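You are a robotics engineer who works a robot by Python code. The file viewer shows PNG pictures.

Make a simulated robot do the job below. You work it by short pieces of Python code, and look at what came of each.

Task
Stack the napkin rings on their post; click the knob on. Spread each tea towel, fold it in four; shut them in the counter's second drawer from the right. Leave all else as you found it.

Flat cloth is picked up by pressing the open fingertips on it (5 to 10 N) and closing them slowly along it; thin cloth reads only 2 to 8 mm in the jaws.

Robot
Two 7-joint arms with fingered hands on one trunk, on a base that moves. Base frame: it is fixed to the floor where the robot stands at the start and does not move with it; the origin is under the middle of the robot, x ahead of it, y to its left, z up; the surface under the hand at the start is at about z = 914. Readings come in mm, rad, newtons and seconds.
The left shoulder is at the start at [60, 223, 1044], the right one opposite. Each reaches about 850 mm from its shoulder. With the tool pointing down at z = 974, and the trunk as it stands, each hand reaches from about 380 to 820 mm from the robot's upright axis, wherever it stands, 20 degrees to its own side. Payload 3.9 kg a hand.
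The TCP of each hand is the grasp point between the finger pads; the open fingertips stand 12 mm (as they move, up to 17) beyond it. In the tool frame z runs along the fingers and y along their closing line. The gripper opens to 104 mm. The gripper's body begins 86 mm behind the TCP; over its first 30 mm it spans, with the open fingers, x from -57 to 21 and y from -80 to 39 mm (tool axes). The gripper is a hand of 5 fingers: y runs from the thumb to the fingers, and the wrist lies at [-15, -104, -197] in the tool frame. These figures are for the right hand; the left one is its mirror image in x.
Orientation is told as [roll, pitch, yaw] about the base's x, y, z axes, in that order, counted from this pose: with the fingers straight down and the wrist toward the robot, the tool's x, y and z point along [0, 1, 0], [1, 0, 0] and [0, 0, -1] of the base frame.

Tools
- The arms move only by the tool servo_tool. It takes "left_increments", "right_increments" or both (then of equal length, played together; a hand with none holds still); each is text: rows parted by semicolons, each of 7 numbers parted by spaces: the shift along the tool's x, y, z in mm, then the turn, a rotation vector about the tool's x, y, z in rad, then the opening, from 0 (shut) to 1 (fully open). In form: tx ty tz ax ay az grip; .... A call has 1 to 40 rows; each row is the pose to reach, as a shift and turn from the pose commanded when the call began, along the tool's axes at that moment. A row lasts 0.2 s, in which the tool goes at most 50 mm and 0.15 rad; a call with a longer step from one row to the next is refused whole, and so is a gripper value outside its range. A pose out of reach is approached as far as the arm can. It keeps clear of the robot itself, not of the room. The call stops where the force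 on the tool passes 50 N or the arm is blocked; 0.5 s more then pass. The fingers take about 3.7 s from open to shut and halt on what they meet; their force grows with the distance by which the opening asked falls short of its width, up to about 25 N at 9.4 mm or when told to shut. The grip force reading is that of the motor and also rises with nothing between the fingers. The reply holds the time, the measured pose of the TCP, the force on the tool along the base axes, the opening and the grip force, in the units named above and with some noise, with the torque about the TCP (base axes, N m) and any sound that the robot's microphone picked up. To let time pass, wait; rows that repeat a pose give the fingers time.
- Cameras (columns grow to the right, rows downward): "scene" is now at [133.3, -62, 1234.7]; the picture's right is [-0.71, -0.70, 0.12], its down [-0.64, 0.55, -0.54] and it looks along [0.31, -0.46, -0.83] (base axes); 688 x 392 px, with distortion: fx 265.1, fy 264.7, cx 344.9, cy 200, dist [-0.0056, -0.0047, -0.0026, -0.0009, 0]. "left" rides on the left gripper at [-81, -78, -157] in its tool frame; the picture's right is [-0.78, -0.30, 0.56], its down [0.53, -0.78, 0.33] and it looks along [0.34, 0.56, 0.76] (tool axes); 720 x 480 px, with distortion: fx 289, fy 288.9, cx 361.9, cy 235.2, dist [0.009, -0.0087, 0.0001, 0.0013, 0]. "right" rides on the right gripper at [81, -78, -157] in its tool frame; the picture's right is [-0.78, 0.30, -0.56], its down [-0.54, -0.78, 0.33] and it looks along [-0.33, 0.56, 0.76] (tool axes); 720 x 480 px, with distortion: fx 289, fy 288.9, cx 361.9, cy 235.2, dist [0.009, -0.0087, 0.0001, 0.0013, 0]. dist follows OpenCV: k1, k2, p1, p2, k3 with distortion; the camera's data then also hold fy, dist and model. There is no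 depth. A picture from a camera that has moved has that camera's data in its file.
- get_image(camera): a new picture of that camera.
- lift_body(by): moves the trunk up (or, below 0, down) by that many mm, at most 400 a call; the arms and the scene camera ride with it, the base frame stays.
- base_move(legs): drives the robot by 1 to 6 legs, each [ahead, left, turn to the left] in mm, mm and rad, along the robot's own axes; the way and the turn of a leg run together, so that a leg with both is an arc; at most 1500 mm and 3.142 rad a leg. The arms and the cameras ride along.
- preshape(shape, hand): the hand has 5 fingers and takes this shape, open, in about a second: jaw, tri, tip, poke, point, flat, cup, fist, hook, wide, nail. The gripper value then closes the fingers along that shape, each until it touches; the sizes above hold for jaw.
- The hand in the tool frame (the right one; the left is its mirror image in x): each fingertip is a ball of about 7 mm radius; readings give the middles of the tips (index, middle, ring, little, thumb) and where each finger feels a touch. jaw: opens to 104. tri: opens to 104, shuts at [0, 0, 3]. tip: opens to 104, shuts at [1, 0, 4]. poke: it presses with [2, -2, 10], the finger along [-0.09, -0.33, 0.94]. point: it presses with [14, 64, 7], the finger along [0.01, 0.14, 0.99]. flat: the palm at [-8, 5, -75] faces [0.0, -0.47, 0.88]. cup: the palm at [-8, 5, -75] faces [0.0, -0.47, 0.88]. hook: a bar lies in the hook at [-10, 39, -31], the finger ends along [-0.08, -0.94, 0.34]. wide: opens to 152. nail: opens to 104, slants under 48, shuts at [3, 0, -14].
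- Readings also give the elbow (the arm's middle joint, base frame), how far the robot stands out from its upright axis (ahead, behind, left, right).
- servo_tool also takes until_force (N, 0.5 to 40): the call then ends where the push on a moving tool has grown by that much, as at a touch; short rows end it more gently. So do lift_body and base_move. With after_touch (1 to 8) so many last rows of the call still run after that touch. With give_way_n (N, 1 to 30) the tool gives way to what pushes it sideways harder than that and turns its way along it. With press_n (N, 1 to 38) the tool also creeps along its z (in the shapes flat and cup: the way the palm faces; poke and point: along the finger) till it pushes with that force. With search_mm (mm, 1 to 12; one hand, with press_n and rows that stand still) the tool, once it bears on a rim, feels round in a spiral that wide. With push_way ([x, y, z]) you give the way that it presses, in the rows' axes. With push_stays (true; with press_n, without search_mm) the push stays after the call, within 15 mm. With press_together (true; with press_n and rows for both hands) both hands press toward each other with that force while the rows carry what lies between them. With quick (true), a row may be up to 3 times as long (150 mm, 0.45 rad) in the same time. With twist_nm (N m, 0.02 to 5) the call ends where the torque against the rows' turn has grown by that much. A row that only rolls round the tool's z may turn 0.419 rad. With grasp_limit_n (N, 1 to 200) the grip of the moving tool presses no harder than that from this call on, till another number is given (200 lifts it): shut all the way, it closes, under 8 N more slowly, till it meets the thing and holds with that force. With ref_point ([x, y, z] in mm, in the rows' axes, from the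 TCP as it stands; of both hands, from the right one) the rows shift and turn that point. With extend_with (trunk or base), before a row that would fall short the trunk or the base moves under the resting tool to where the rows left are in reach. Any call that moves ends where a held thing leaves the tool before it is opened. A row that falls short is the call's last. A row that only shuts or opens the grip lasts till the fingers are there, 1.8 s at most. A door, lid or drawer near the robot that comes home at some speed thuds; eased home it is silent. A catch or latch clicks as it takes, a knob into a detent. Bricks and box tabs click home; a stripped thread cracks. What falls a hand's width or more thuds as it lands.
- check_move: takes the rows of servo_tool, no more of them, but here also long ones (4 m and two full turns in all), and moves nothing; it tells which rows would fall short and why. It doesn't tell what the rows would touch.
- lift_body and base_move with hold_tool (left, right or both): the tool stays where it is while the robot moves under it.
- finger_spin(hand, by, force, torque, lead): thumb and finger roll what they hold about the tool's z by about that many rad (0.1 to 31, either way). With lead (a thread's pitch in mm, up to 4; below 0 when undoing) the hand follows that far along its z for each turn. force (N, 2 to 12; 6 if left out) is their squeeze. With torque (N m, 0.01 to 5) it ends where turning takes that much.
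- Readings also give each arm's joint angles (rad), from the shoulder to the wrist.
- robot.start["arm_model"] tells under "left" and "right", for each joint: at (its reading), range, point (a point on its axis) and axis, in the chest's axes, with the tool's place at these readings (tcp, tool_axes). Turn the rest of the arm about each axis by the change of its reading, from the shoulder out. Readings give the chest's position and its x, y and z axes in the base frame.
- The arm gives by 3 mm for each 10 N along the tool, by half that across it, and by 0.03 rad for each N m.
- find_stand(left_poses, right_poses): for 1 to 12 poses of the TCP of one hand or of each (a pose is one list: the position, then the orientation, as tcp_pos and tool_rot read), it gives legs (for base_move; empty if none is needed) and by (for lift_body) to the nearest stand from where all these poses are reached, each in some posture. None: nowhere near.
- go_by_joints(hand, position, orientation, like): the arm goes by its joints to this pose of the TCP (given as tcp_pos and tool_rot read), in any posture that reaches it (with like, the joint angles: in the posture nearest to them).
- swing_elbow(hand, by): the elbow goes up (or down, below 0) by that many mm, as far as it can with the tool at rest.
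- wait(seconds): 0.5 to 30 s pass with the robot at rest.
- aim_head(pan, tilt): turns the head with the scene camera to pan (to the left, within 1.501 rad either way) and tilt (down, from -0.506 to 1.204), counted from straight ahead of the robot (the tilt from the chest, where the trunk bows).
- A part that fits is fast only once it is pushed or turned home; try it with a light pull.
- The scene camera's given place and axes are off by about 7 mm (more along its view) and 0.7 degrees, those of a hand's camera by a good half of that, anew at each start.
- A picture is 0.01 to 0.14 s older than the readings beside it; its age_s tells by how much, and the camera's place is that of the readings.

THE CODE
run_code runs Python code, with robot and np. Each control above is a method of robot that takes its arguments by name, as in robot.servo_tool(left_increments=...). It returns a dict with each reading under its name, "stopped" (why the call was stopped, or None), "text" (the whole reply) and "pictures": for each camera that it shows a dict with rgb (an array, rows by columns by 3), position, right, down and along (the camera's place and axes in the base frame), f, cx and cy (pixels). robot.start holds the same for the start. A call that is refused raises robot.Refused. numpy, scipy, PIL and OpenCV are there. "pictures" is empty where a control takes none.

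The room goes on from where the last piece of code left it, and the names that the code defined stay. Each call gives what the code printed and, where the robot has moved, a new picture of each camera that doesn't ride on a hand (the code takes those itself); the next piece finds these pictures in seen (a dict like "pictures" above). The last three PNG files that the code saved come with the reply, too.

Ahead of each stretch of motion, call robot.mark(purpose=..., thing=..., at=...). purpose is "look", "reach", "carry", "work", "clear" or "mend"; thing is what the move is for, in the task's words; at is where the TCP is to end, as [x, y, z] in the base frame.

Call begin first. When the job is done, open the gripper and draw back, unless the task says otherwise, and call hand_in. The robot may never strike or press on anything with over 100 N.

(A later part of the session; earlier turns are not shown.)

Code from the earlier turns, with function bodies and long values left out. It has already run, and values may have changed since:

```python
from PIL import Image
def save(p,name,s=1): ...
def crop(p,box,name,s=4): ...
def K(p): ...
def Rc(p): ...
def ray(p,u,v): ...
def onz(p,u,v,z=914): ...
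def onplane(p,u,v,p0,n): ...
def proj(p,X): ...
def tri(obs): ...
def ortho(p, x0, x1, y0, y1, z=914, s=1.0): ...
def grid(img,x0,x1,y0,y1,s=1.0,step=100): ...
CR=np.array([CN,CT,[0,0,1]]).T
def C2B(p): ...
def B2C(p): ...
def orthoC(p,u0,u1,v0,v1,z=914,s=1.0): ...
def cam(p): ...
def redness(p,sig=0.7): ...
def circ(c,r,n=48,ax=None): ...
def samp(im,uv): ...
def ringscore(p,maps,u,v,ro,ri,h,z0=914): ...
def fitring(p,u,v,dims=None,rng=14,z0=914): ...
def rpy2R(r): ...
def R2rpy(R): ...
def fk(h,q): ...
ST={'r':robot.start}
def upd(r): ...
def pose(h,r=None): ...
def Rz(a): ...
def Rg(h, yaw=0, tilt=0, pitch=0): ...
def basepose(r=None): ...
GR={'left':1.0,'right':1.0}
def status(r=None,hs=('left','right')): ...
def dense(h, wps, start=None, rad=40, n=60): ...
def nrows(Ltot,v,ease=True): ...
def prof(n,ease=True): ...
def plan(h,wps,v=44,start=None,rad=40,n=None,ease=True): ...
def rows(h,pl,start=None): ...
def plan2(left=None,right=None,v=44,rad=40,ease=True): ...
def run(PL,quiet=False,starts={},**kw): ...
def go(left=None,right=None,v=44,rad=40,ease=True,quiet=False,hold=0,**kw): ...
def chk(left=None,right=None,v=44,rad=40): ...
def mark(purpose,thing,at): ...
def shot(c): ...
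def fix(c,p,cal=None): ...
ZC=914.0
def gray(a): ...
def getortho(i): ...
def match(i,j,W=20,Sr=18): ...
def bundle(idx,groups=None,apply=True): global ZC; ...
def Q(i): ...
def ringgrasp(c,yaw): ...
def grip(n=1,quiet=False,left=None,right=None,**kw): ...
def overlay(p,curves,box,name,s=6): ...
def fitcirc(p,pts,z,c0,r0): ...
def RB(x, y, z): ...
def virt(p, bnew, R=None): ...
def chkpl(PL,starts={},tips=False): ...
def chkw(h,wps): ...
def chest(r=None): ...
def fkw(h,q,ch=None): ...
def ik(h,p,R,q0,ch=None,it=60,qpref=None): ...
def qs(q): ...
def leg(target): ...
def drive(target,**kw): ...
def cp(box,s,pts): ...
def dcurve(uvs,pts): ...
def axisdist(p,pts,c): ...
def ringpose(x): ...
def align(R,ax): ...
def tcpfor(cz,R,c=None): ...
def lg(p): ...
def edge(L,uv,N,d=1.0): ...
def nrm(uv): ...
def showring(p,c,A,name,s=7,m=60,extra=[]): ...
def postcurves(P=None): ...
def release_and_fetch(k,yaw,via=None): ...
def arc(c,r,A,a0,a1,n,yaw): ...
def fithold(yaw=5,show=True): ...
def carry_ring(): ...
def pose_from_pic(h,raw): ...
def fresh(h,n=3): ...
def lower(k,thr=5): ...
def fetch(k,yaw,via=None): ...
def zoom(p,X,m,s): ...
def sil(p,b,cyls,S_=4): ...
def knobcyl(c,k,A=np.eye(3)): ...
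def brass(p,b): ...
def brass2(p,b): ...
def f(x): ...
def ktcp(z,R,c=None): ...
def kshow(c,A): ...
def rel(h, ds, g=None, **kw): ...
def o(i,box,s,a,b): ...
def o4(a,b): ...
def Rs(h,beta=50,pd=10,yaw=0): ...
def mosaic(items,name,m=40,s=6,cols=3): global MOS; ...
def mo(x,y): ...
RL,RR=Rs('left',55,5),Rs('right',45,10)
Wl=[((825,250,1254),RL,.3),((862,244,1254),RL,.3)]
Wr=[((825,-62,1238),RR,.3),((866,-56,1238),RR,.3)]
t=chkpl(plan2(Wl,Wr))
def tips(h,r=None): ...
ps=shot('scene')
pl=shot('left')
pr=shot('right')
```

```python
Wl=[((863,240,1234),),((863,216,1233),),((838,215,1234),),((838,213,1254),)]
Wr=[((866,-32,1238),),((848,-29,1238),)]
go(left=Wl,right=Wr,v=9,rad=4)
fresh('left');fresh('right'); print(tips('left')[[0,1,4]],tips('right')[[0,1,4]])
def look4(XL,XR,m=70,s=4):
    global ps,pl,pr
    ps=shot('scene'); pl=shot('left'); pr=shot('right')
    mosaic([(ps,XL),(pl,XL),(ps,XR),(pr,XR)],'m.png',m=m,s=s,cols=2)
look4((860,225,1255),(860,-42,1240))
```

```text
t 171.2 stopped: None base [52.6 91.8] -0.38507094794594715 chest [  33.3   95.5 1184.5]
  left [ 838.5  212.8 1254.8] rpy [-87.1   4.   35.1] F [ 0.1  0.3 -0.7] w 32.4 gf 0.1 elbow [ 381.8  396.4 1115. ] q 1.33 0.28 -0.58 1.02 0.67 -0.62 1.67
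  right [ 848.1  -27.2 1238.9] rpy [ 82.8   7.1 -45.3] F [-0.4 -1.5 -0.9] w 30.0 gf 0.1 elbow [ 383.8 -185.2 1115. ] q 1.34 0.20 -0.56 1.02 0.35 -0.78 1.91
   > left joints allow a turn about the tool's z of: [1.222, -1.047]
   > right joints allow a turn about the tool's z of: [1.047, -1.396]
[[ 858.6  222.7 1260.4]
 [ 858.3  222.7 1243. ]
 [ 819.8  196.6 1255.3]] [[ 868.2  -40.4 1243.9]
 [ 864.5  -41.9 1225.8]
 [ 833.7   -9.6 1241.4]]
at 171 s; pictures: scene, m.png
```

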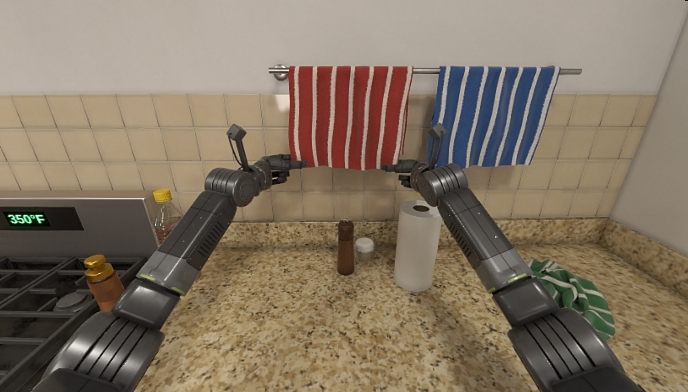

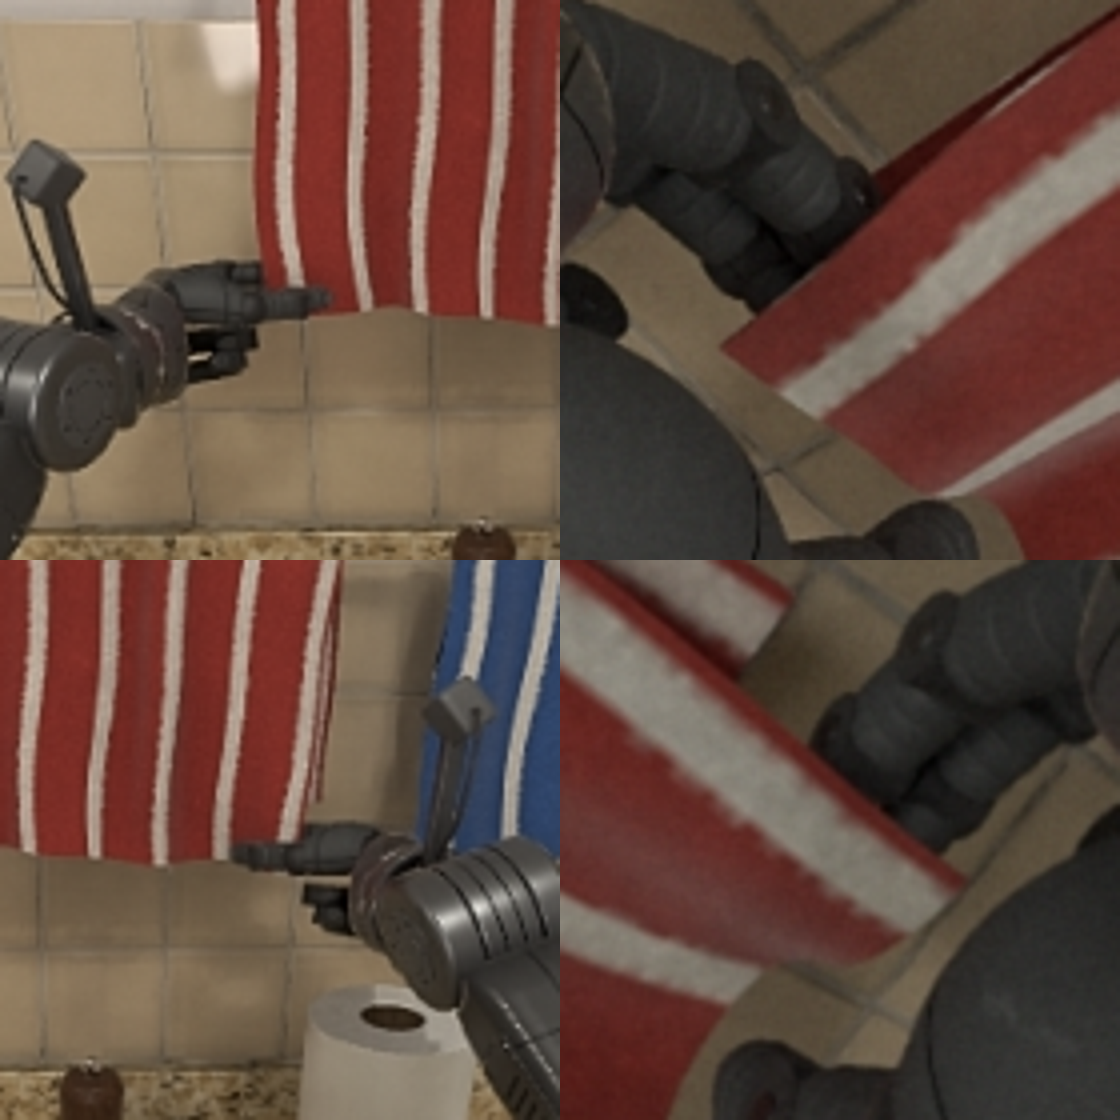

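```python
pL,pR=pose('left')[0],pose('right')[0]
run({'left':[(pL+np.array([8,-2,0])*k/6,RL,0) for k in range(1,7)],'right':[(pR+np.array([8,2,0])*k/6,RR,0) for k in range(1,7)]},grasp_limit_n=200)
if max(ST['r']['left_gripper_force'],ST['r']['right_gripper_force'])<20 or min(ST['r']['left_gripper_force'],ST['r']['right_gripper_force'])<15: grip(left=0,right=0)
look4((850,220,1255),(855,-35,1240))
```

```text
t 173.0 stopped: None base [52.6 91.8] -0.38507094794594715 chest [  33.4   95.4 1184.5]
  left [ 846.3  210.7 1254.5] rpy [-87.1   3.9  35.1] F [-0.   0.1 -0.3] w 0.0 gf 1.4 elbow [ 384.7  390.  1121. ] q 1.35 0.26 -0.58 0.96 0.69 -0.60 1.64
  right [ 855.6  -25.8 1238.6] rpy [ 82.8   7.1 -45.3] F [-0.3 -1.7 -0.9] w 0.0 gf 25.3 elbow [ 386.2 -179.3 1121. ] q 1.36 0.18 -0.56 0.96 0.35 -0.75 1.90
   > left joints allow a turn about the tool's z of: [1.047, -0.873]
   > right joints allow a turn about the tool's z of: [0.873, -1.396]
t 173.8 stopped: None base [52.6 91.8] -0.38507094794594715 chest [  33.2   95.5 1184.5]
  left [ 846.3  210.7 1254.6] rpy [-87.1   3.9  35.1] F [-0.5  0.  -0.1] w 0.0 gf 25.1 elbow [ 384.7  390.  1122. ] q 1.36 0.26 -0.58 0.96 0.69 -0.60 1.64
  right [ 855.6  -25.4 1238.6] rpy [ 82.8   7.1 -45.3] F [-1.1 -1.7 -0.9] w 0.0 gf 24.6 elbow [ 386.2 -179.3 1121. ] q 1.36 0.18 -0.56 0.96 0.35 -0.75 1.90
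   > left joints allow a turn about the tool's z of: [1.047, -0.873]
   > right joints allow a turn about the tool's z of: [0.873, -1.396]
at 174 s; pictures: scene, m.png
```

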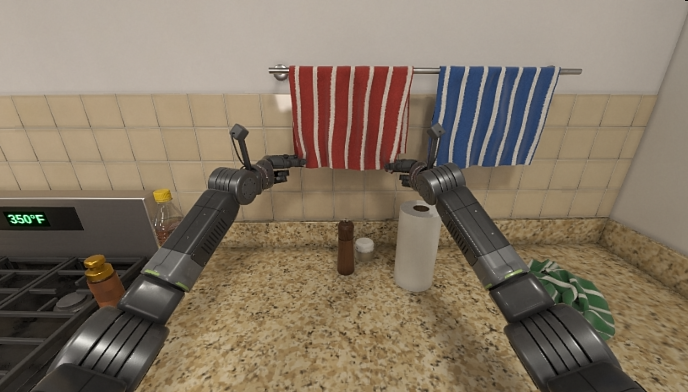

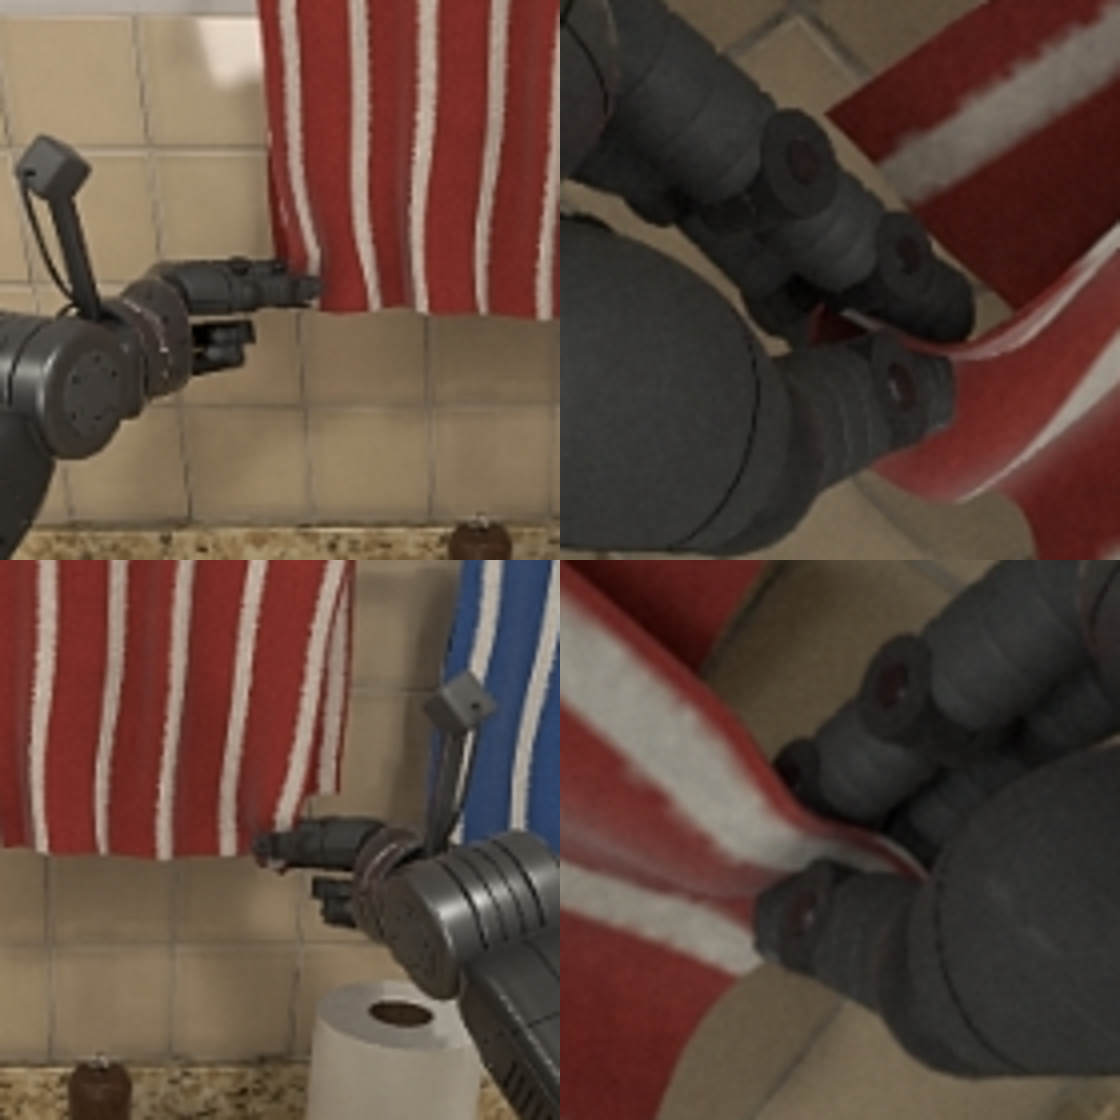

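```python
def pair(u,vc,z,sep,beta,pd,g=None):
    return ((u,vc+sep/2,z),Rs('left',beta,pd),g),((u,vc-sep/2,z),Rs('right',beta,pd),g)
def pairs(L):
    ps_=[pair(*x) for x in L]; return [a for a,b in ps_],[b for a,b in ps_]
Wl,Wr=pairs([(760,94,1280,252,50,10),(640,100,1400,256,50,10),(500,115,1560,256,50,5)])
t=chkpl(plan2(Wl,Wr,v=32,rad=80)); print(t)
if 'short' not in t:
    mark('carry','red tea towel',(500,115,1560))
    go(left=Wl,right=Wr,v=32,rad=80)
    ps=shot('scene'); pl=shot('left'); pr=shot('right'); save(pl,'l.png'); save(pr,'r.png')
```

```text
every row is in reach
t 178.8 stopped: None base [52.6 91.8] -0.38507094794594715 chest [  30.6   95.6 1184.8]
  left [ 499.3  243.4 1560.2] rpy [-86.7   4.2  40.1] F [-0.4 -0.2 -0.6] w 0.0 gf 25.1 elbow [ 353.9  444.4 1293. ] q 1.91 0.42 -0.40 1.73 0.77 -1.81 2.09
  right [ 498.3  -12.2 1558.2] rpy [ 86.9   3.7 -40.4] F [-0.5 -1.3 -1.3] w 0.0 gf 25.3 elbow [ 362.3 -221.9 1296. ] q 1.91 0.31 -0.42 1.74 0.67 -1.84 2.12
   > left joints allow a turn about the tool's z of: [1.571, -1.222]
   > right joints allow a turn about the tool's z of: [1.047, -1.745]
at 179 s; pictures: scene, l.png, r.png
```

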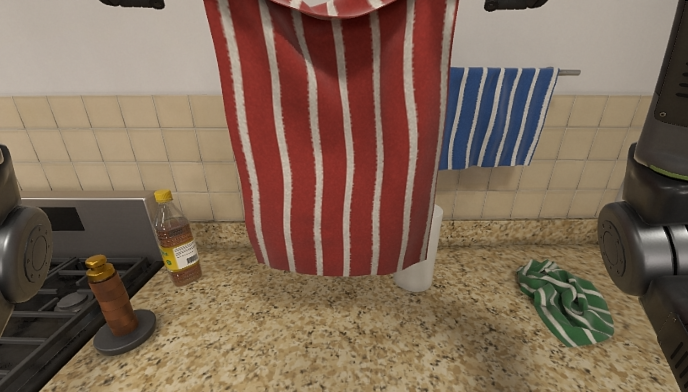

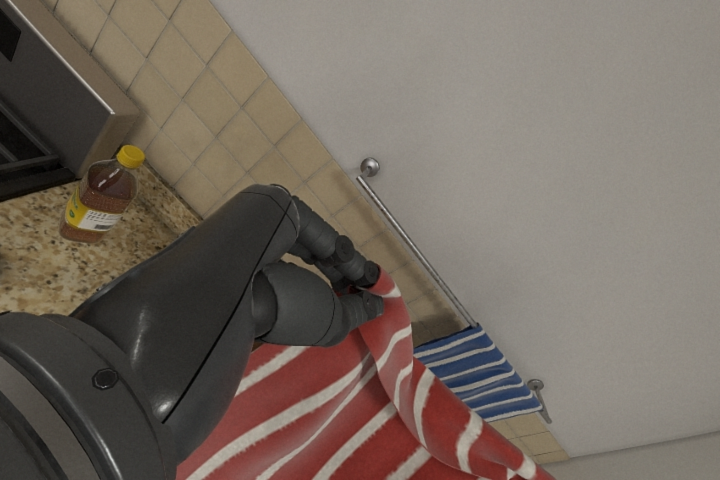

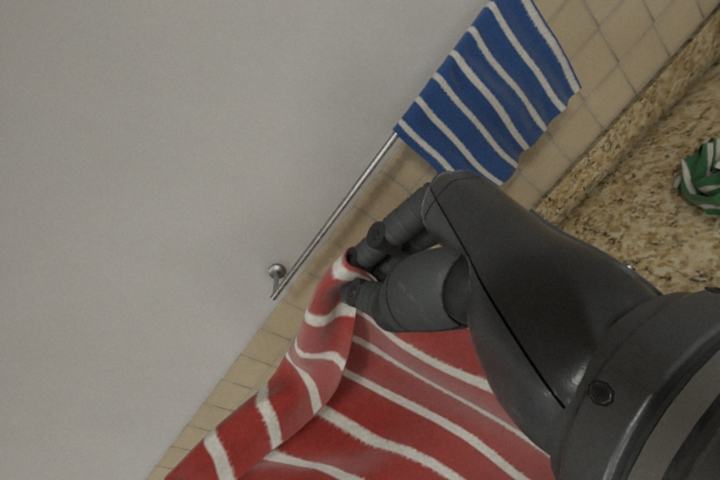

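```python
print('bottom corners if at u=510/525:',[[onplane(ps,a_,b_,[d,0,0],[1,0,0]) for a_,b_ in[(257,264),(345,277),(426,258)]] for d in(505,525)])
mark('carry','red tea towel',(850,315,1400))
drive((60,292,0))
fresh('left');fresh('right')
upd(robot.aim_head(pan=0.0,tilt=0.75))
for u0,pd0 in[(855,-10),(855,0),(845,10)]:
  for pd1,b1 in[(80,30),(70,35),(60,40)]:
    L=[(u0,315,1440,258,50,pd0),(u0,315,1395,258,50,pd0),(620,315,1160,258,45,35),(390,315,935,260,b1,pd1)]
    Wl,Wr=pairs(L); print(u0,pd0,pd1,chkpl(plan2(Wl,Wr,v=40,rad=20))[:330])
```

```text
bottom corners if at u=510/525: [[array([ 505. ,  234.2, 1173. ]), array([ 505. ,   93.1, 1146.8]), array([ 505. ,  -36. , 1183.5])], [array([ 525. ,  242.1, 1158.4]), array([ 525. ,   93. , 1130.7]), array([ 525. ,  -43.4, 1169.5])]]
t 181.9 stopped: None base [ 57.7 294.2] 0.07329528815871185 chest [  38.7  293.2 1184.8]
  left [ 507.2  443.1 1560.1] rpy [-86.7   4.2  40.3] F [-0.3  0.2 -0.5] w 0.0 gf 25.2 elbow [ 360.1  644.5 1293.1] q 1.91 0.43 -0.40 1.73 0.77 -1.81 2.09
  right [ 507.   187.1 1558.5] rpy [ 86.9   3.7 -40.2] F [-0.8 -1.1 -1.5] w 0.0 gf 25.2 elbow [ 371.7  -21.9 1296. ] q 1.91 0.31 -0.42 1.73 0.67 -1.84 2.12
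855 -10 80 right hand would fall short: row 28, 29 (row 28: joint 6, 7 at its end (1 is at the shoulder); short by 27.0 mm and 0.07 rad; another posture of the arm reaches the last pose; with extend_with the robot looks for a place from which the rows are in reach)
855 -10 70 left hand would fall short: row 29 (row 29: joint 4, 6 at its end (1 is at the shoulder); short by 8.0 mm and 0.017 rad; the last pose is in reach with the trunk moved by 50.0 mm; with extend_with the robot looks for a place from which the rows are in reach)
855 -10 60 left hand would fall short: row 26, 27, 28, 29 (row 26: joint 4 at its end (1 is at the shoulder); short by 6.0 mm and 0.0 rad; the last pose is in reach with the trunk moved by -250.0 mm; with extend_with the robot looks for a place from which the rows are in reach) | right hand would fall short: row 27, 28, 29 (row 27: joint 4
855 0 80 right hand would fall short: row 28, 29 (row 28: joint 6, 7 at its end (1 is at the shoulder); short by 27.0 mm and 0.07 rad; another posture of the arm reaches the last pose; with extend_with the robot looks for a place from which the rows are in reach)
855 0 70 left hand would fall short: row 29 (row 29: joint 4, 6 at its end (1 is at the shoulder); short by 8.0 mm and 0.017 rad; the last pose is in reach with the trunk moved by 50.0 mm; with extend_with the robot looks for a place from which the rows are in reach)
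855 0 60 left hand would fall short: row 26, 27, 28, 29 (row 26: joint 4 at its end (1 is at the shoulder); short by 6.0 mm and 0.0 rad; the last pose is in reach with the trunk moved by -250.0 mm; with extend_with the robot looks for a place from which the rows are in reach) | right hand would fall short: row 27, 28, 29 (row 27: joint 4
845 10 80 right hand would fall short: row 27, 28 (row 27: joint 6, 7 at its end (1 is at the shoulder); short by 21.0 mm and 0.052 rad; another posture of the arm reaches the last pose; with extend_with the robot looks for a place from which the rows are in reach)
845 10 70 left hand would fall short: row 28 (row 28: joint 4, 6 at its end (1 is at the shoulder); short by 8.0 mm and 0.017 rad; the last pose is in reach with the trunk moved by 50.0 mm; with extend_with the robot looks for a place from which the rows are in reach)
845 10 60 left hand would fall short: row 26, 27, 28 (row 26: joint 4 at its end (1 is at the shoulder); short by 41.0 mm and 0.052 rad; the last pose is in reach with the trunk moved by -250.0 mm; with extend_with the robot looks for a place from which the rows are in reach) | right hand would fall short: row 26, 27, 28 (row 26: joint 4,
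at 185 s; pictures: scene
```

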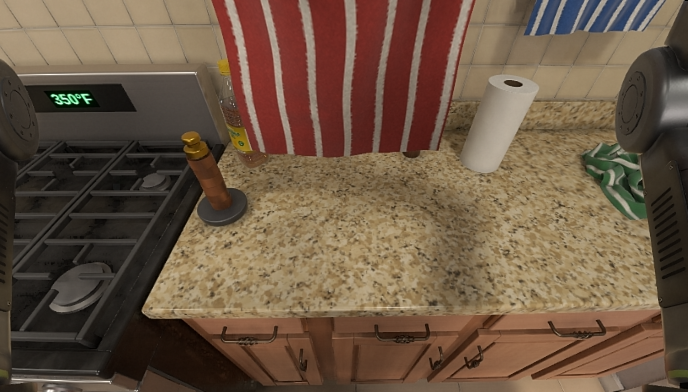

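```python
ps=shot('scene'); save(ps,'s.png',2)
for d in(510,530,550,570): print([onplane(ps,a_,b_,[d,0,0],[1,0,0]) for a_,b_ in[(249,152),(340,157),(440,150)]])
pl=shot('left'); pr=shot('right'); Image.fromarray(np.hstack([pl['rgb'],pr['rgb']])).save('h.png')
def pair(u,vc,z,sep,beta,pd,g=None,yo=0):
    return ((u,vc+sep/2,z),Rs('left',beta,pd,-yo),g),((u,vc-sep/2,z),Rs('right',beta,pd,yo),g)
for ue in(390,410):
 for pd1,b1,yo in[(80,45,0),(80,45,20),(75,55,10),(85,37,30),(90,45,25),(75,40,15)]:
    L=[(850,315,1440,258,50,0),(850,315,1395,258,50,0),(620,315,1160,258,50,40),(ue,315,935,260,b1,pd1,None,yo)]
    Wl,Wr=pairs(L); print(ue,pd1,b1,yo,chkpl(plan2(Wl,Wr,v=40,rad=20))[:130])
```

```text
[array([ 510. ,  450.9, 1140.3]), array([ 510. ,  301.3, 1130.2]), array([ 510. ,  137.3, 1144. ])]
[array([ 530. ,  459.6, 1126.2]), array([ 530. ,  301.7, 1115.6]), array([ 530. ,  128.7, 1130.1])]
[array([ 550. ,  468.3, 1112.1]), array([ 550. ,  302.2, 1100.9]), array([ 550. ,  120.1, 1116.2])]
[array([ 570.,  477., 1098.]), array([ 570. ,  302.6, 1086.2]), array([ 570. ,  111.5, 1102.3])]
390 80 45 0 every row is in reach
390 80 45 20 every row is in reach
390 75 55 10 every row is in reach
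390 85 37 30 every row is in reach
390 90 45 25 every row is in reach
390 75 40 15 every row is in reach
410 80 45 0 every row is in reach
410 80 45 20 every row is in reach
410 75 55 10 every row is in reach
410 85 37 30 every row is in reach
410 90 45 25 every row is in reach
410 75 40 15 every row is in reach
at 186 s; pictures: scene, s.png, h.png
```

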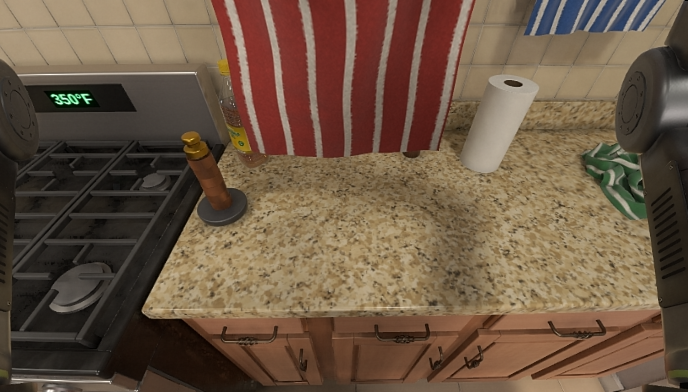

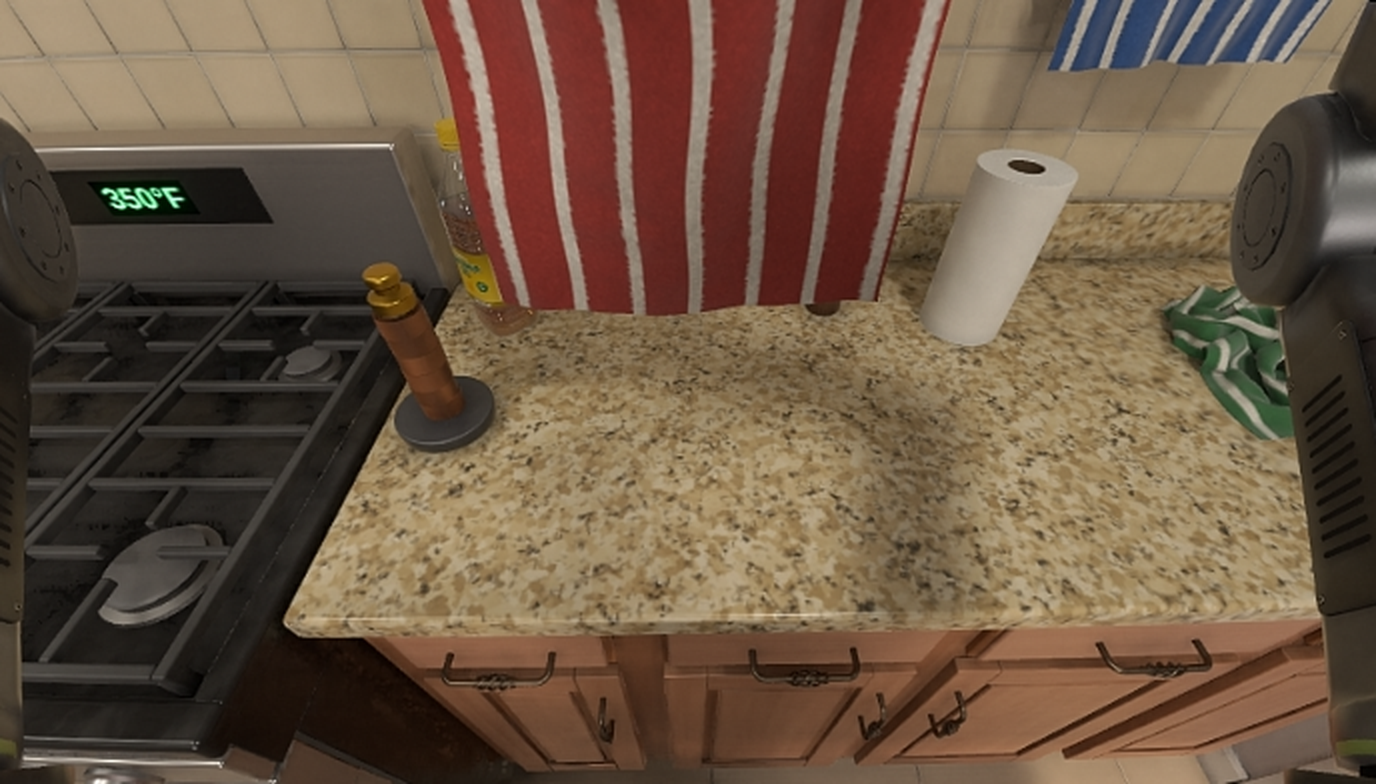

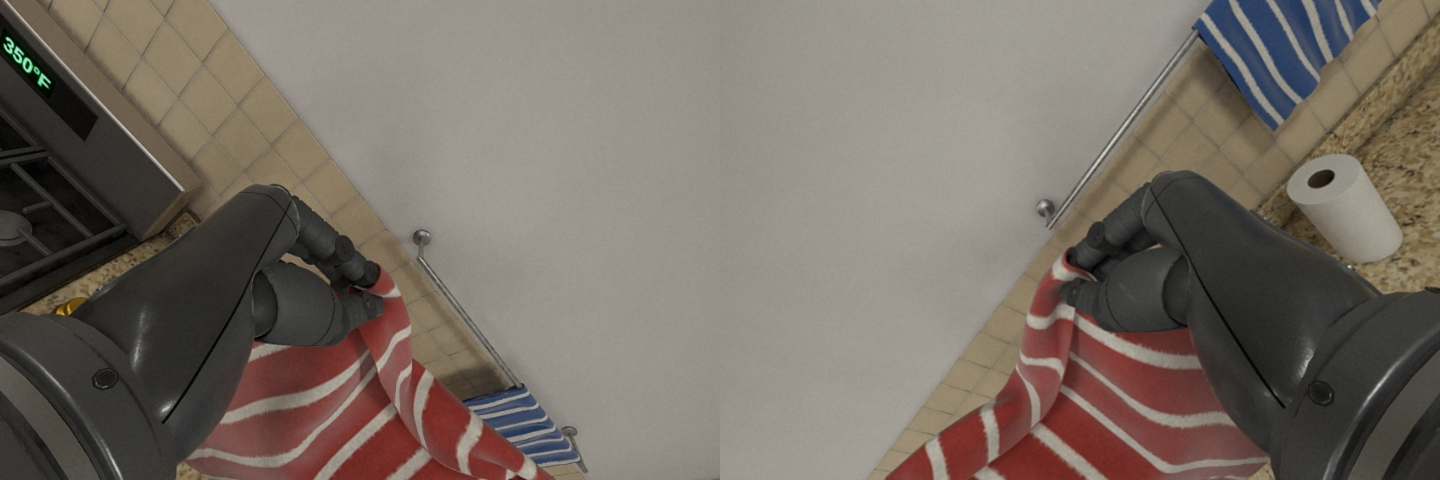

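```python
Wl,Wr=pairs([(760,320,1450,260,50,0),(858,322,1380,260,50,0)])
t=chkpl(plan2(Wl,Wr,v=30,rad=60)); assert 'short' not in t,t
go(left=Wl,right=Wr,v=30,rad=60)
ps=shot('scene'); save(ps,'s.png',2)
```

```text
t 189.0 stopped: None base [ 57.6 294.1] 0.07329528815871185 chest [  41.   293.5 1184.9]
  left [ 858.1  452.3 1380.3] rpy [-90.   -0.2  40. ] F [-0.6 -0.2 -0.1] w 0.0 gf 24.7 elbow [ 400.   577.1 1197. ] q 1.59 0.22 -0.49 0.77 0.66 -0.65 1.54
  right [ 858.1  192.2 1380.6] rpy [ 90.   -0.1 -40.2] F [-0.2 -1.4 -0.8] w 0.0 gf 25.2 elbow [ 403.7   38.8 1201. ] q 1.60 0.13 -0.54 0.76 0.51 -0.64 1.71
   > left joints allow a turn about the tool's z of: [0.524, -0.524]
   > right joints allow a turn about the tool's z of: [0.524, -1.047]
at 189 s; pictures: scene, s.png
```

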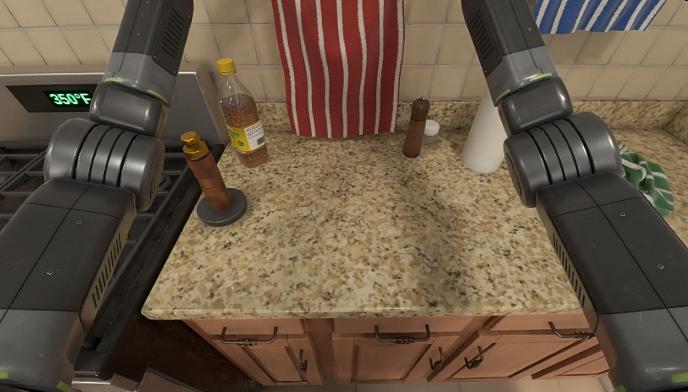

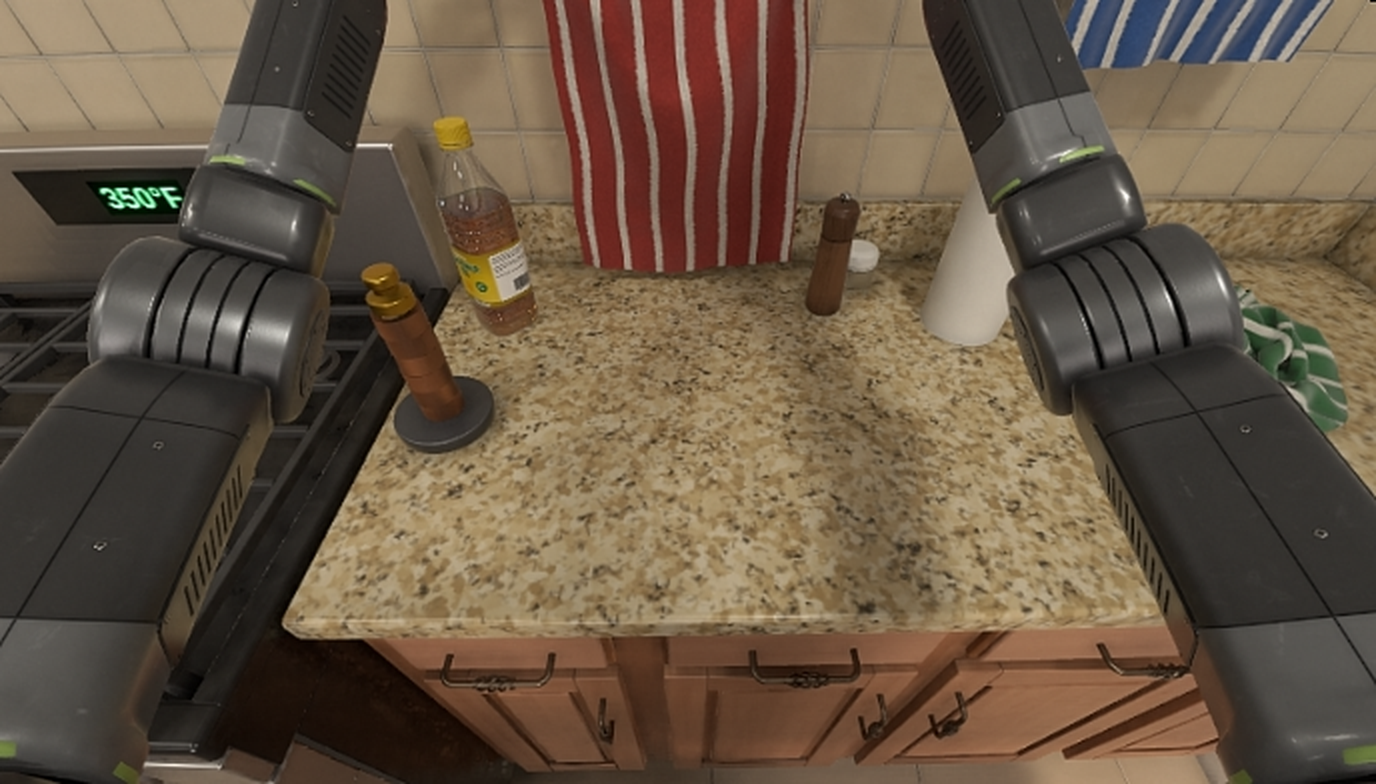

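```python
def handsph(h,g):
    w=104*g/2
    S_=[(7,w+7,4,7),(-10,w+7,4,7),(0,-w-8,3,7),(7,w*.6+27,-25,10),(-10,w*.6+29,-25,10),(8,45,-68,14),(-10,47,-66,14),
        (-28,35,-42,12),(-45,30,-50,12),(-27,0,-52,10),(-40,-5,-58,10),(-30,42,-72,13),(-46,36,-78,13),(-15,15,-95,28),(-38,10,-100,20),(5,10,-100,19),(-15,-20,-115,32),
        (0,-w*.7-18,-28,11),(0,-45,-65,15),(0,-50,-100,22),(-15,-50,-135,38),(-15,-75,-160,36),(-15,-104,-197,52),(81,-78,-157,27),(45,-75,-155,12)]
    S_=np.array(S_,float)
    if h=='left': S_[:,0]*=-1
    return S_
OBS={'mill':(824,88,24,1095),'roll':(785,-107,54,1144),'salt':(919,28,27,965),'bottle':(789,562,38,1192),'post':(592,591,25,1122),'postbase':(592,591,58,933)}
def clear(PL,extra=None):
    out={}; SP={}
    for h,pl in PL.items():
        pl=[(*pose(h),GR[h])]+list(pl)
        SP[h]=np.array([np.c_[handsph(h,g)[:,:3]@R.T+p,handsph(h,g)[:,3]] for p,R,g in pl]); S_=SP[h].reshape(-1,4)
        for nm,(u,v,r,zt) in OBS.items():
            dr=np.hypot(S_[:,0]-u,S_[:,1]-v)-r; dz=S_[:,2]-zt
            d=np.where((dr>0)&(dz>0),np.hypot(dr,dz),np.maximum(dr,dz))-S_[:,3]; out[h[0]+':'+nm]=d.min()
        du=352-S_[:,0]; dz=S_[:,2]-ZC; dl=875-S_[:,2]
        d=np.where((du>0)&(dz>0),np.hypot(du,dz),np.maximum(du,dz))-S_[:,3]; out[h[0]+':counter']=d.min()
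        out[h[0]+':wall']=(np.where(S_[:,2]-S_[:,3]<1015,960,978)-S_[:,0]-S_[:,3]).min(); out[h[0]+':rwall']=(S_[:,1]+845-S_[:,3]).min()
        out[h[0]+':rail']=(np.sqrt((S_[:,0]-880)**2+(S_[:,2]-1473)**2+np.maximum(0,np.maximum(S_[:,1]-280,-498-S_[:,1]))**2)-8-S_[:,3]).min()
    for h in('left','right'):
        if h not in SP:
            p,R=pose(h); S_=handsph(h,GR[h]); SP[h]=np.repeat(np.c_[S_[:,:3]@R.T+p,S_[:,3]][None],len(list(SP.values())[0]),0)
    A,B=SP['left'],SP['right']
    out['hands']=(np.linalg.norm(A[:,:,None,:3]-B[:,None,:,:3],axis=-1)-A[:,:,None,3]-B[:,None,:,3]).min()
    return {k:int(round(v)) for k,v in out.items() if v<40}
def test(left=None,right=None,v=44,rad=40,n=400):
    PL=plan2(left,right,v,rad); t=chkpl(PL); print(len(list(PL.values())[0]),'rows:',t[:n],clear(PL)); return 'short' not in t
Wl,Wr=pairs([(850,320,1332,260,50,3),(620,310,1115,262,45,40),(440,305,962,264,45,72,None,8),(395,305,936,264,45,80,None,10)])
if test(Wl,Wr,v=30,rad=25):
    mark('work','spread red tea towel',(395,305,936))
    go(left=Wl,right=Wr,v=30,rad=25)
    ps=shot('scene'); save(ps,'s.png',2); pl=shot('left'); pr=shot('right'); Image.fromarray(np.hstack([pl['rgb'],pr['rgb']])).save('h.png')
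```

```text
24 rows: every row is in reach {'l:bottle': 25, 'l:post': 26, 'l:counter': 6, 'r:counter': 6}
t 199.2 stopped: None base [ 57.6 294.1] 0.07329528815871185 chest [  37.8  293.5 1184.9]
  left [394.2 435.2 937. ] rpy [-13.8  44.3  70.1] F [-0.2 -0.1 -0.3] w 0.0 gf 24.9 elbow [ 232.2  758.8 1026. ] q 0.74 0.87 -0.72 2.35 1.19 -1.78 2.54
  right [394.9 171.8 935.6] rpy [ 14.   44.2 -69.7] F [-0.6 -0.3 -0.1] w 0.0 gf 25.0 elbow [ 247.9 -159.9 1024. ] q 0.79 0.82 -0.80 2.34 1.17 -1.79 2.59
   > left joints allow a turn about the tool's z of: [1.571, -0.524]
   > right joints allow a turn about the tool's z of: [0.524, -1.745]
at 200 s; pictures: scene, s.png, h.png
```

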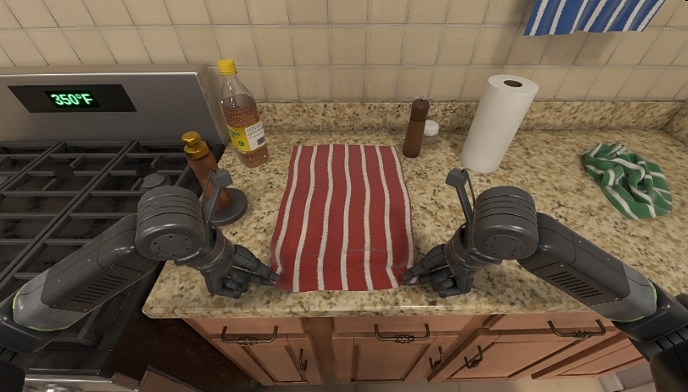

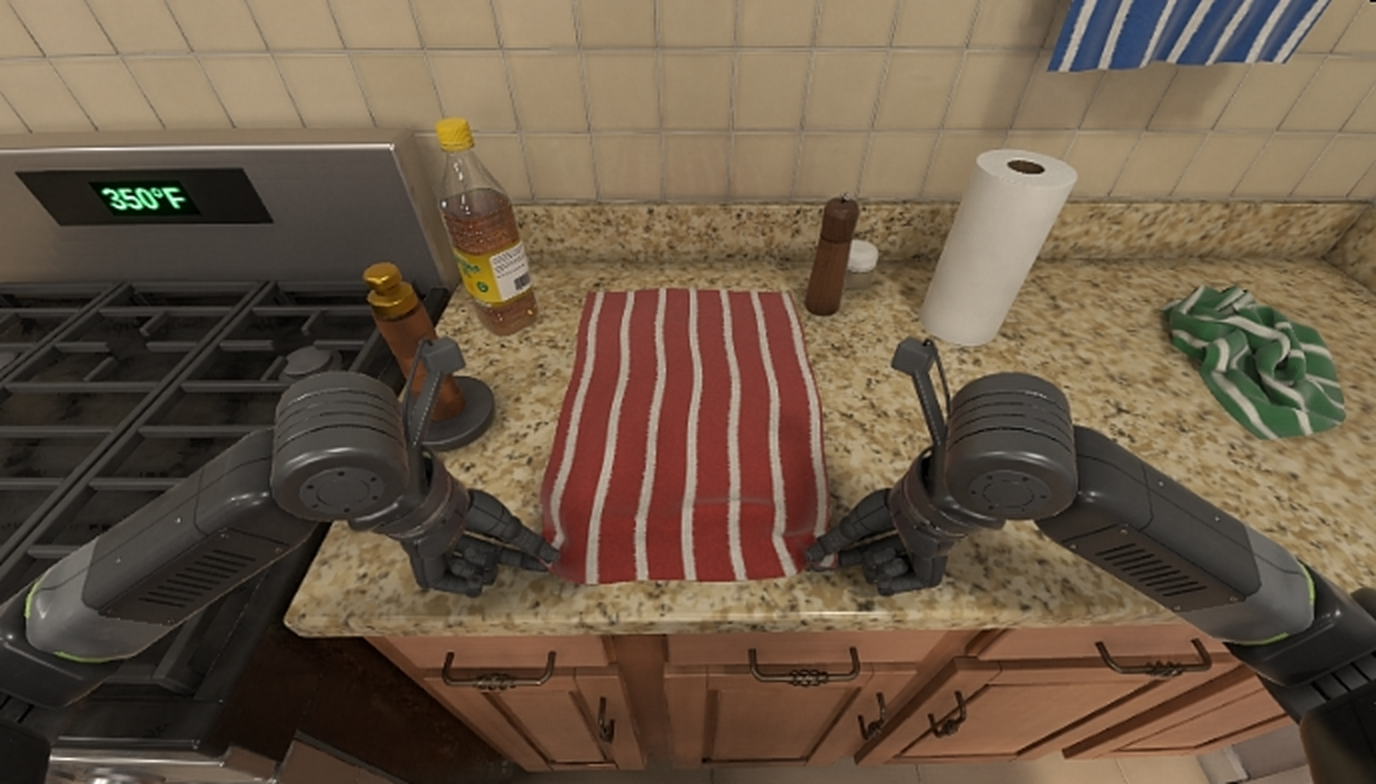

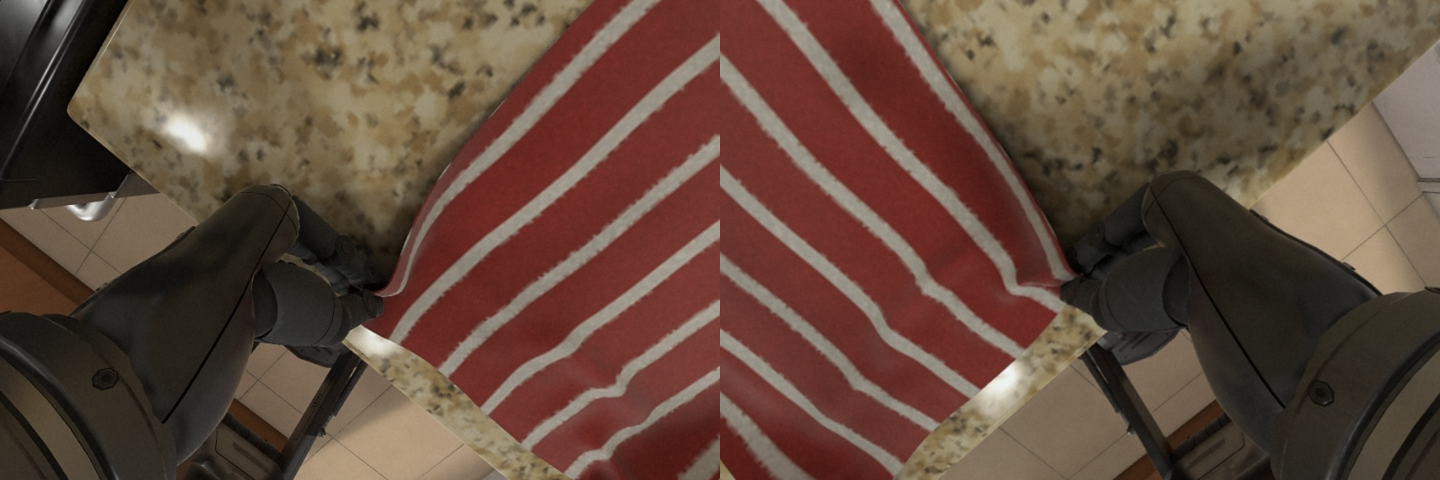

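```python
def top(p,box,name,s=1.5,z=None,step=50):
    im=ortho(p,*box,z=ZC+2 if z is None else z,s=s); g=grid(im,*box,s=s,step=step)
    Image.fromarray(((im.astype(int)*2+g)//3).astype(np.uint8)).save(name); return im
top(ps,(320,920,80,540),'t.png',s=1.7);
```

```text
at 200 s; pictures: t.png
```

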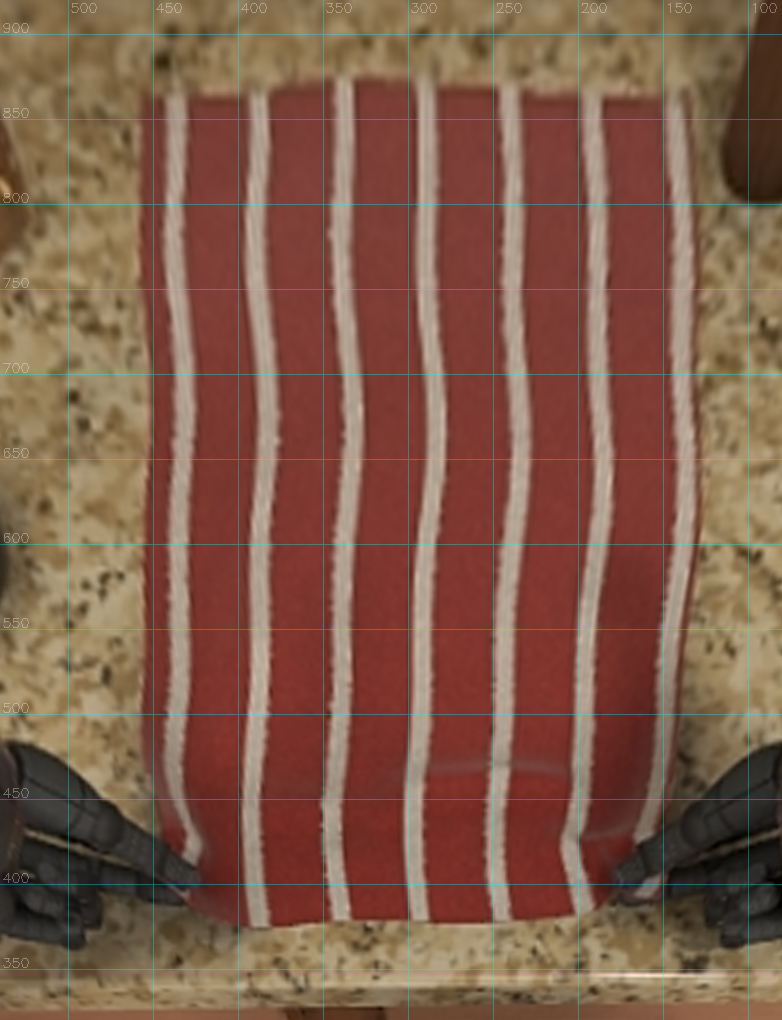

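```python
mark('clear','red tea towel',(395,305,1000))
Wl,Wr=pairs([(386,304,933,270,45,80,0,10)])
go(left=Wl,right=Wr,v=5,quiet=True)
grip(left=.22,right=.22,quiet=True)
Wl,Wr=pairs([(386,304,934,345,45,80,.25,10),(400,304,1000,350,35,75,.35,25)])
if test(Wl,Wr,v=25,rad=15):
    go(left=Wl,right=Wr,v=25,rad=15)
ps=shot('scene'); top(ps,(320,920,80,540),'t.png',s=1.7);
```

```text
7 rows: every row is in reach {'l:counter': -3, 'r:counter': -3}
t 205.1 stopped: None base [ 57.7 294.1] 0.07329528815871185 chest [  37.8  293.4 1184.6]
  left [400.7 480.9 995.3] rpy [-17.7  33.7  54.8] F [-0.2  0.3  0.2] w 40.2 gf 7.6 elbow [ 232.  791. 1093.] q 0.99 1.04 -0.77 2.38 1.33 -1.79 2.29
  right [401.2 128.1 995.1] rpy [ 17.6  33.8 -55.5] F [-0.5 -0.6 -0.4] w 39.6 gf 9.7 elbow [ 253.5 -192.7 1097. ] q 1.08 0.98 -0.88 2.38 1.32 -1.80 2.38
   > left joints allow a turn about the tool's z of: [1.222, -0.873]
   > right joints allow a turn about the tool's z of: [0.698, -1.396]
at 205 s; pictures: scene, t.png
```

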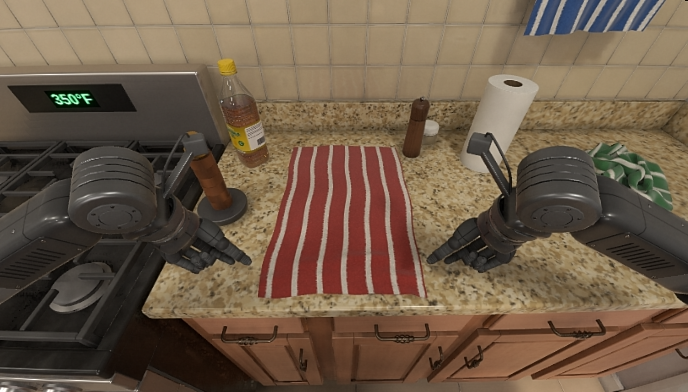

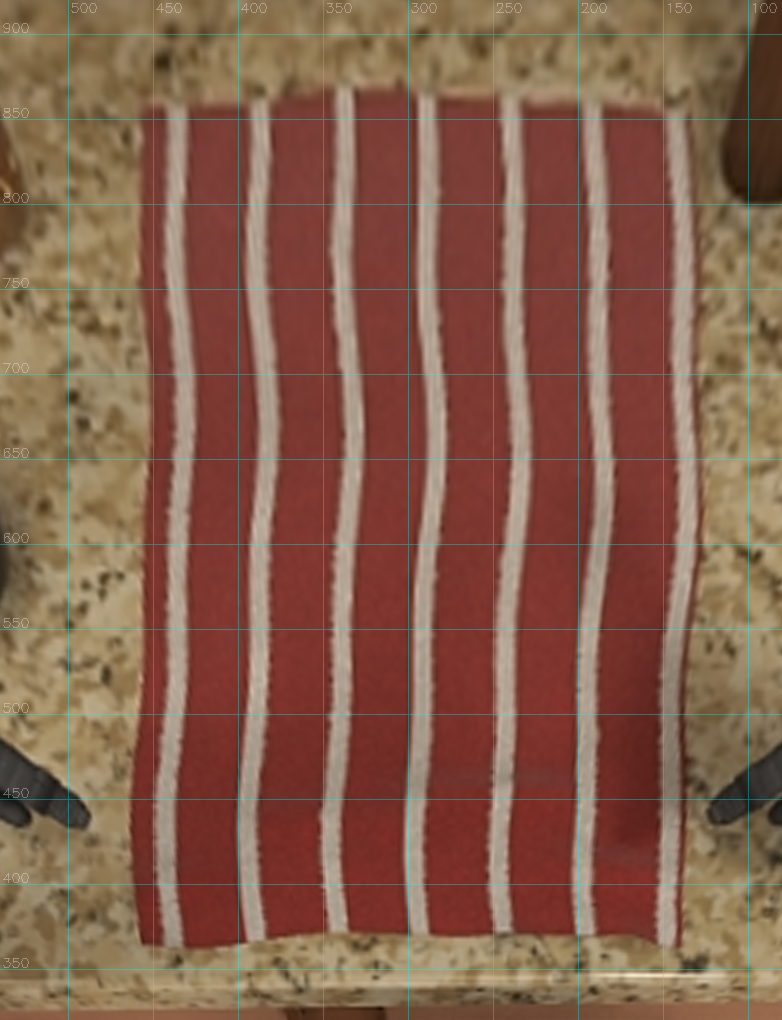

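```python
RfL,RfR=Rg('left',0,0),Rg('right',0,-8)
Wl=[((620,429,1110),RfL,.35),((830,429,960),),((830,429,927),)]
Wr=[((620,174,1110),RfR,.35),((830,174,960),),((830,174,927),)]
test(Wl,Wr,n=900)
def f6(p,R): return [*[float(x) for x in C2B(p)],*[float(x) for x in R2rpy(CR@R)]]
print(robot.find_stand(left_poses=[f6((830,429,927),RfL)],right_poses=[f6((830,174,927),RfR)])['text'])
```

```text
18 rows: left hand would fall short: row 16, 17, 18 (row 16: the arm is stretched; short by 12.0 mm and 0.0 rad; the last pose is in reach with the trunk moved by -100.0 mm; with extend_with the robot looks for a place from which the rows are in reach) | right hand would fall short: row 16, 17, 18 (row 16: the arm is stretched; short by 19.0 mm and 0.0 rad; the last pose is in reach with the trunk moved by -100.0 mm; with extend_with the robot looks for a place from which the rows are in reach) {'l:bottle': 36, 'l:counter': 2, 'r:mill': 14, 'r:counter': 1, 'hands': 19}
legs: None
by: None
at 205 s; pictures: scene
```

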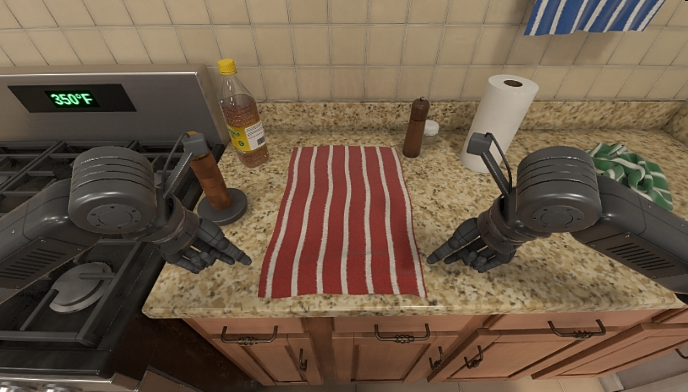

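```python
RfL,RfR=Rg('left',0,4),Rg('right',0,-6)
mark('reach','red tea towel',(830,174,927))
Wl=[((690,431,1125),RfL,.35)]; Wr=[((690,174,1125),RfR,.35)]
if test(Wl,Wr):
    go(left=Wl,right=Wr)
    upd(robot.lift_body(by=-120)); status()
    fresh('left');fresh('right')
    Wl=[((815,431,975),RfL,.35),((830,431,932),)]; Wr=[((815,174,975),RfR,.35),((830,174,932),)]
    test(Wl,Wr,n=900)
```

```text
12 rows: every row is in reach {'l:post': 23, 'hands': 37}
t 208.8 stopped: None base [ 57.6 294.1] 0.07329528815871185 chest [  40.2  293.4 1185.7]
  left [ 690.3  432.  1125.4] rpy [-4.1 -0.1  0.2] F [-0.3  0.  -0.5] w 37.0 gf 0.1 elbow [ 378.8  644.8 1193. ] q 1.60 0.46 -1.10 1.30 1.02 -1.51 0.76
  right [ 690.1  175.1 1125.4] rpy [-6.1 -0.2  0.4] F [ 0.1 -0.1  0.5] w 37.4 gf 0.1 elbow [ 386.9  -30.9 1228. ] q 1.72 0.37 -1.31 1.25 1.03 -1.52 0.77
   > left joints allow a turn about the tool's z of: [1.396, -1.396]
   > right joints allow a turn about the tool's z of: [1.222, -1.396]
t 211.0 stopped: None base [ 57.7 294.1] 0.07329528815871185 chest [  76.7  293.4 1061.9]
  left [ 688.4  432.5 1007.3] rpy [-4.1 -0.3  0.3] F [-0.4 -0.  -0.2] w 37.0 gf 0.0 elbow [ 421.   618.8 1001. ] q 1.50 0.36 -0.67 1.48 0.73 -1.80 0.67
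  right [ 687.6  174.8 1007.2] rpy [-5.8 -0.3  0.2] F [ 0.5 -0.2  0.5] w 37.4 gf 0.0 elbow [ 430.7   -6.4 1019. ] q 1.57 0.28 -0.79 1.44 0.64 -1.86 0.64
6 rows: every row is in reach {'l:bottle': 28, 'l:counter': 7, 'r:mill': 12, 'r:counter': 6, 'hands': 37}
at 211 s; pictures: scene
```

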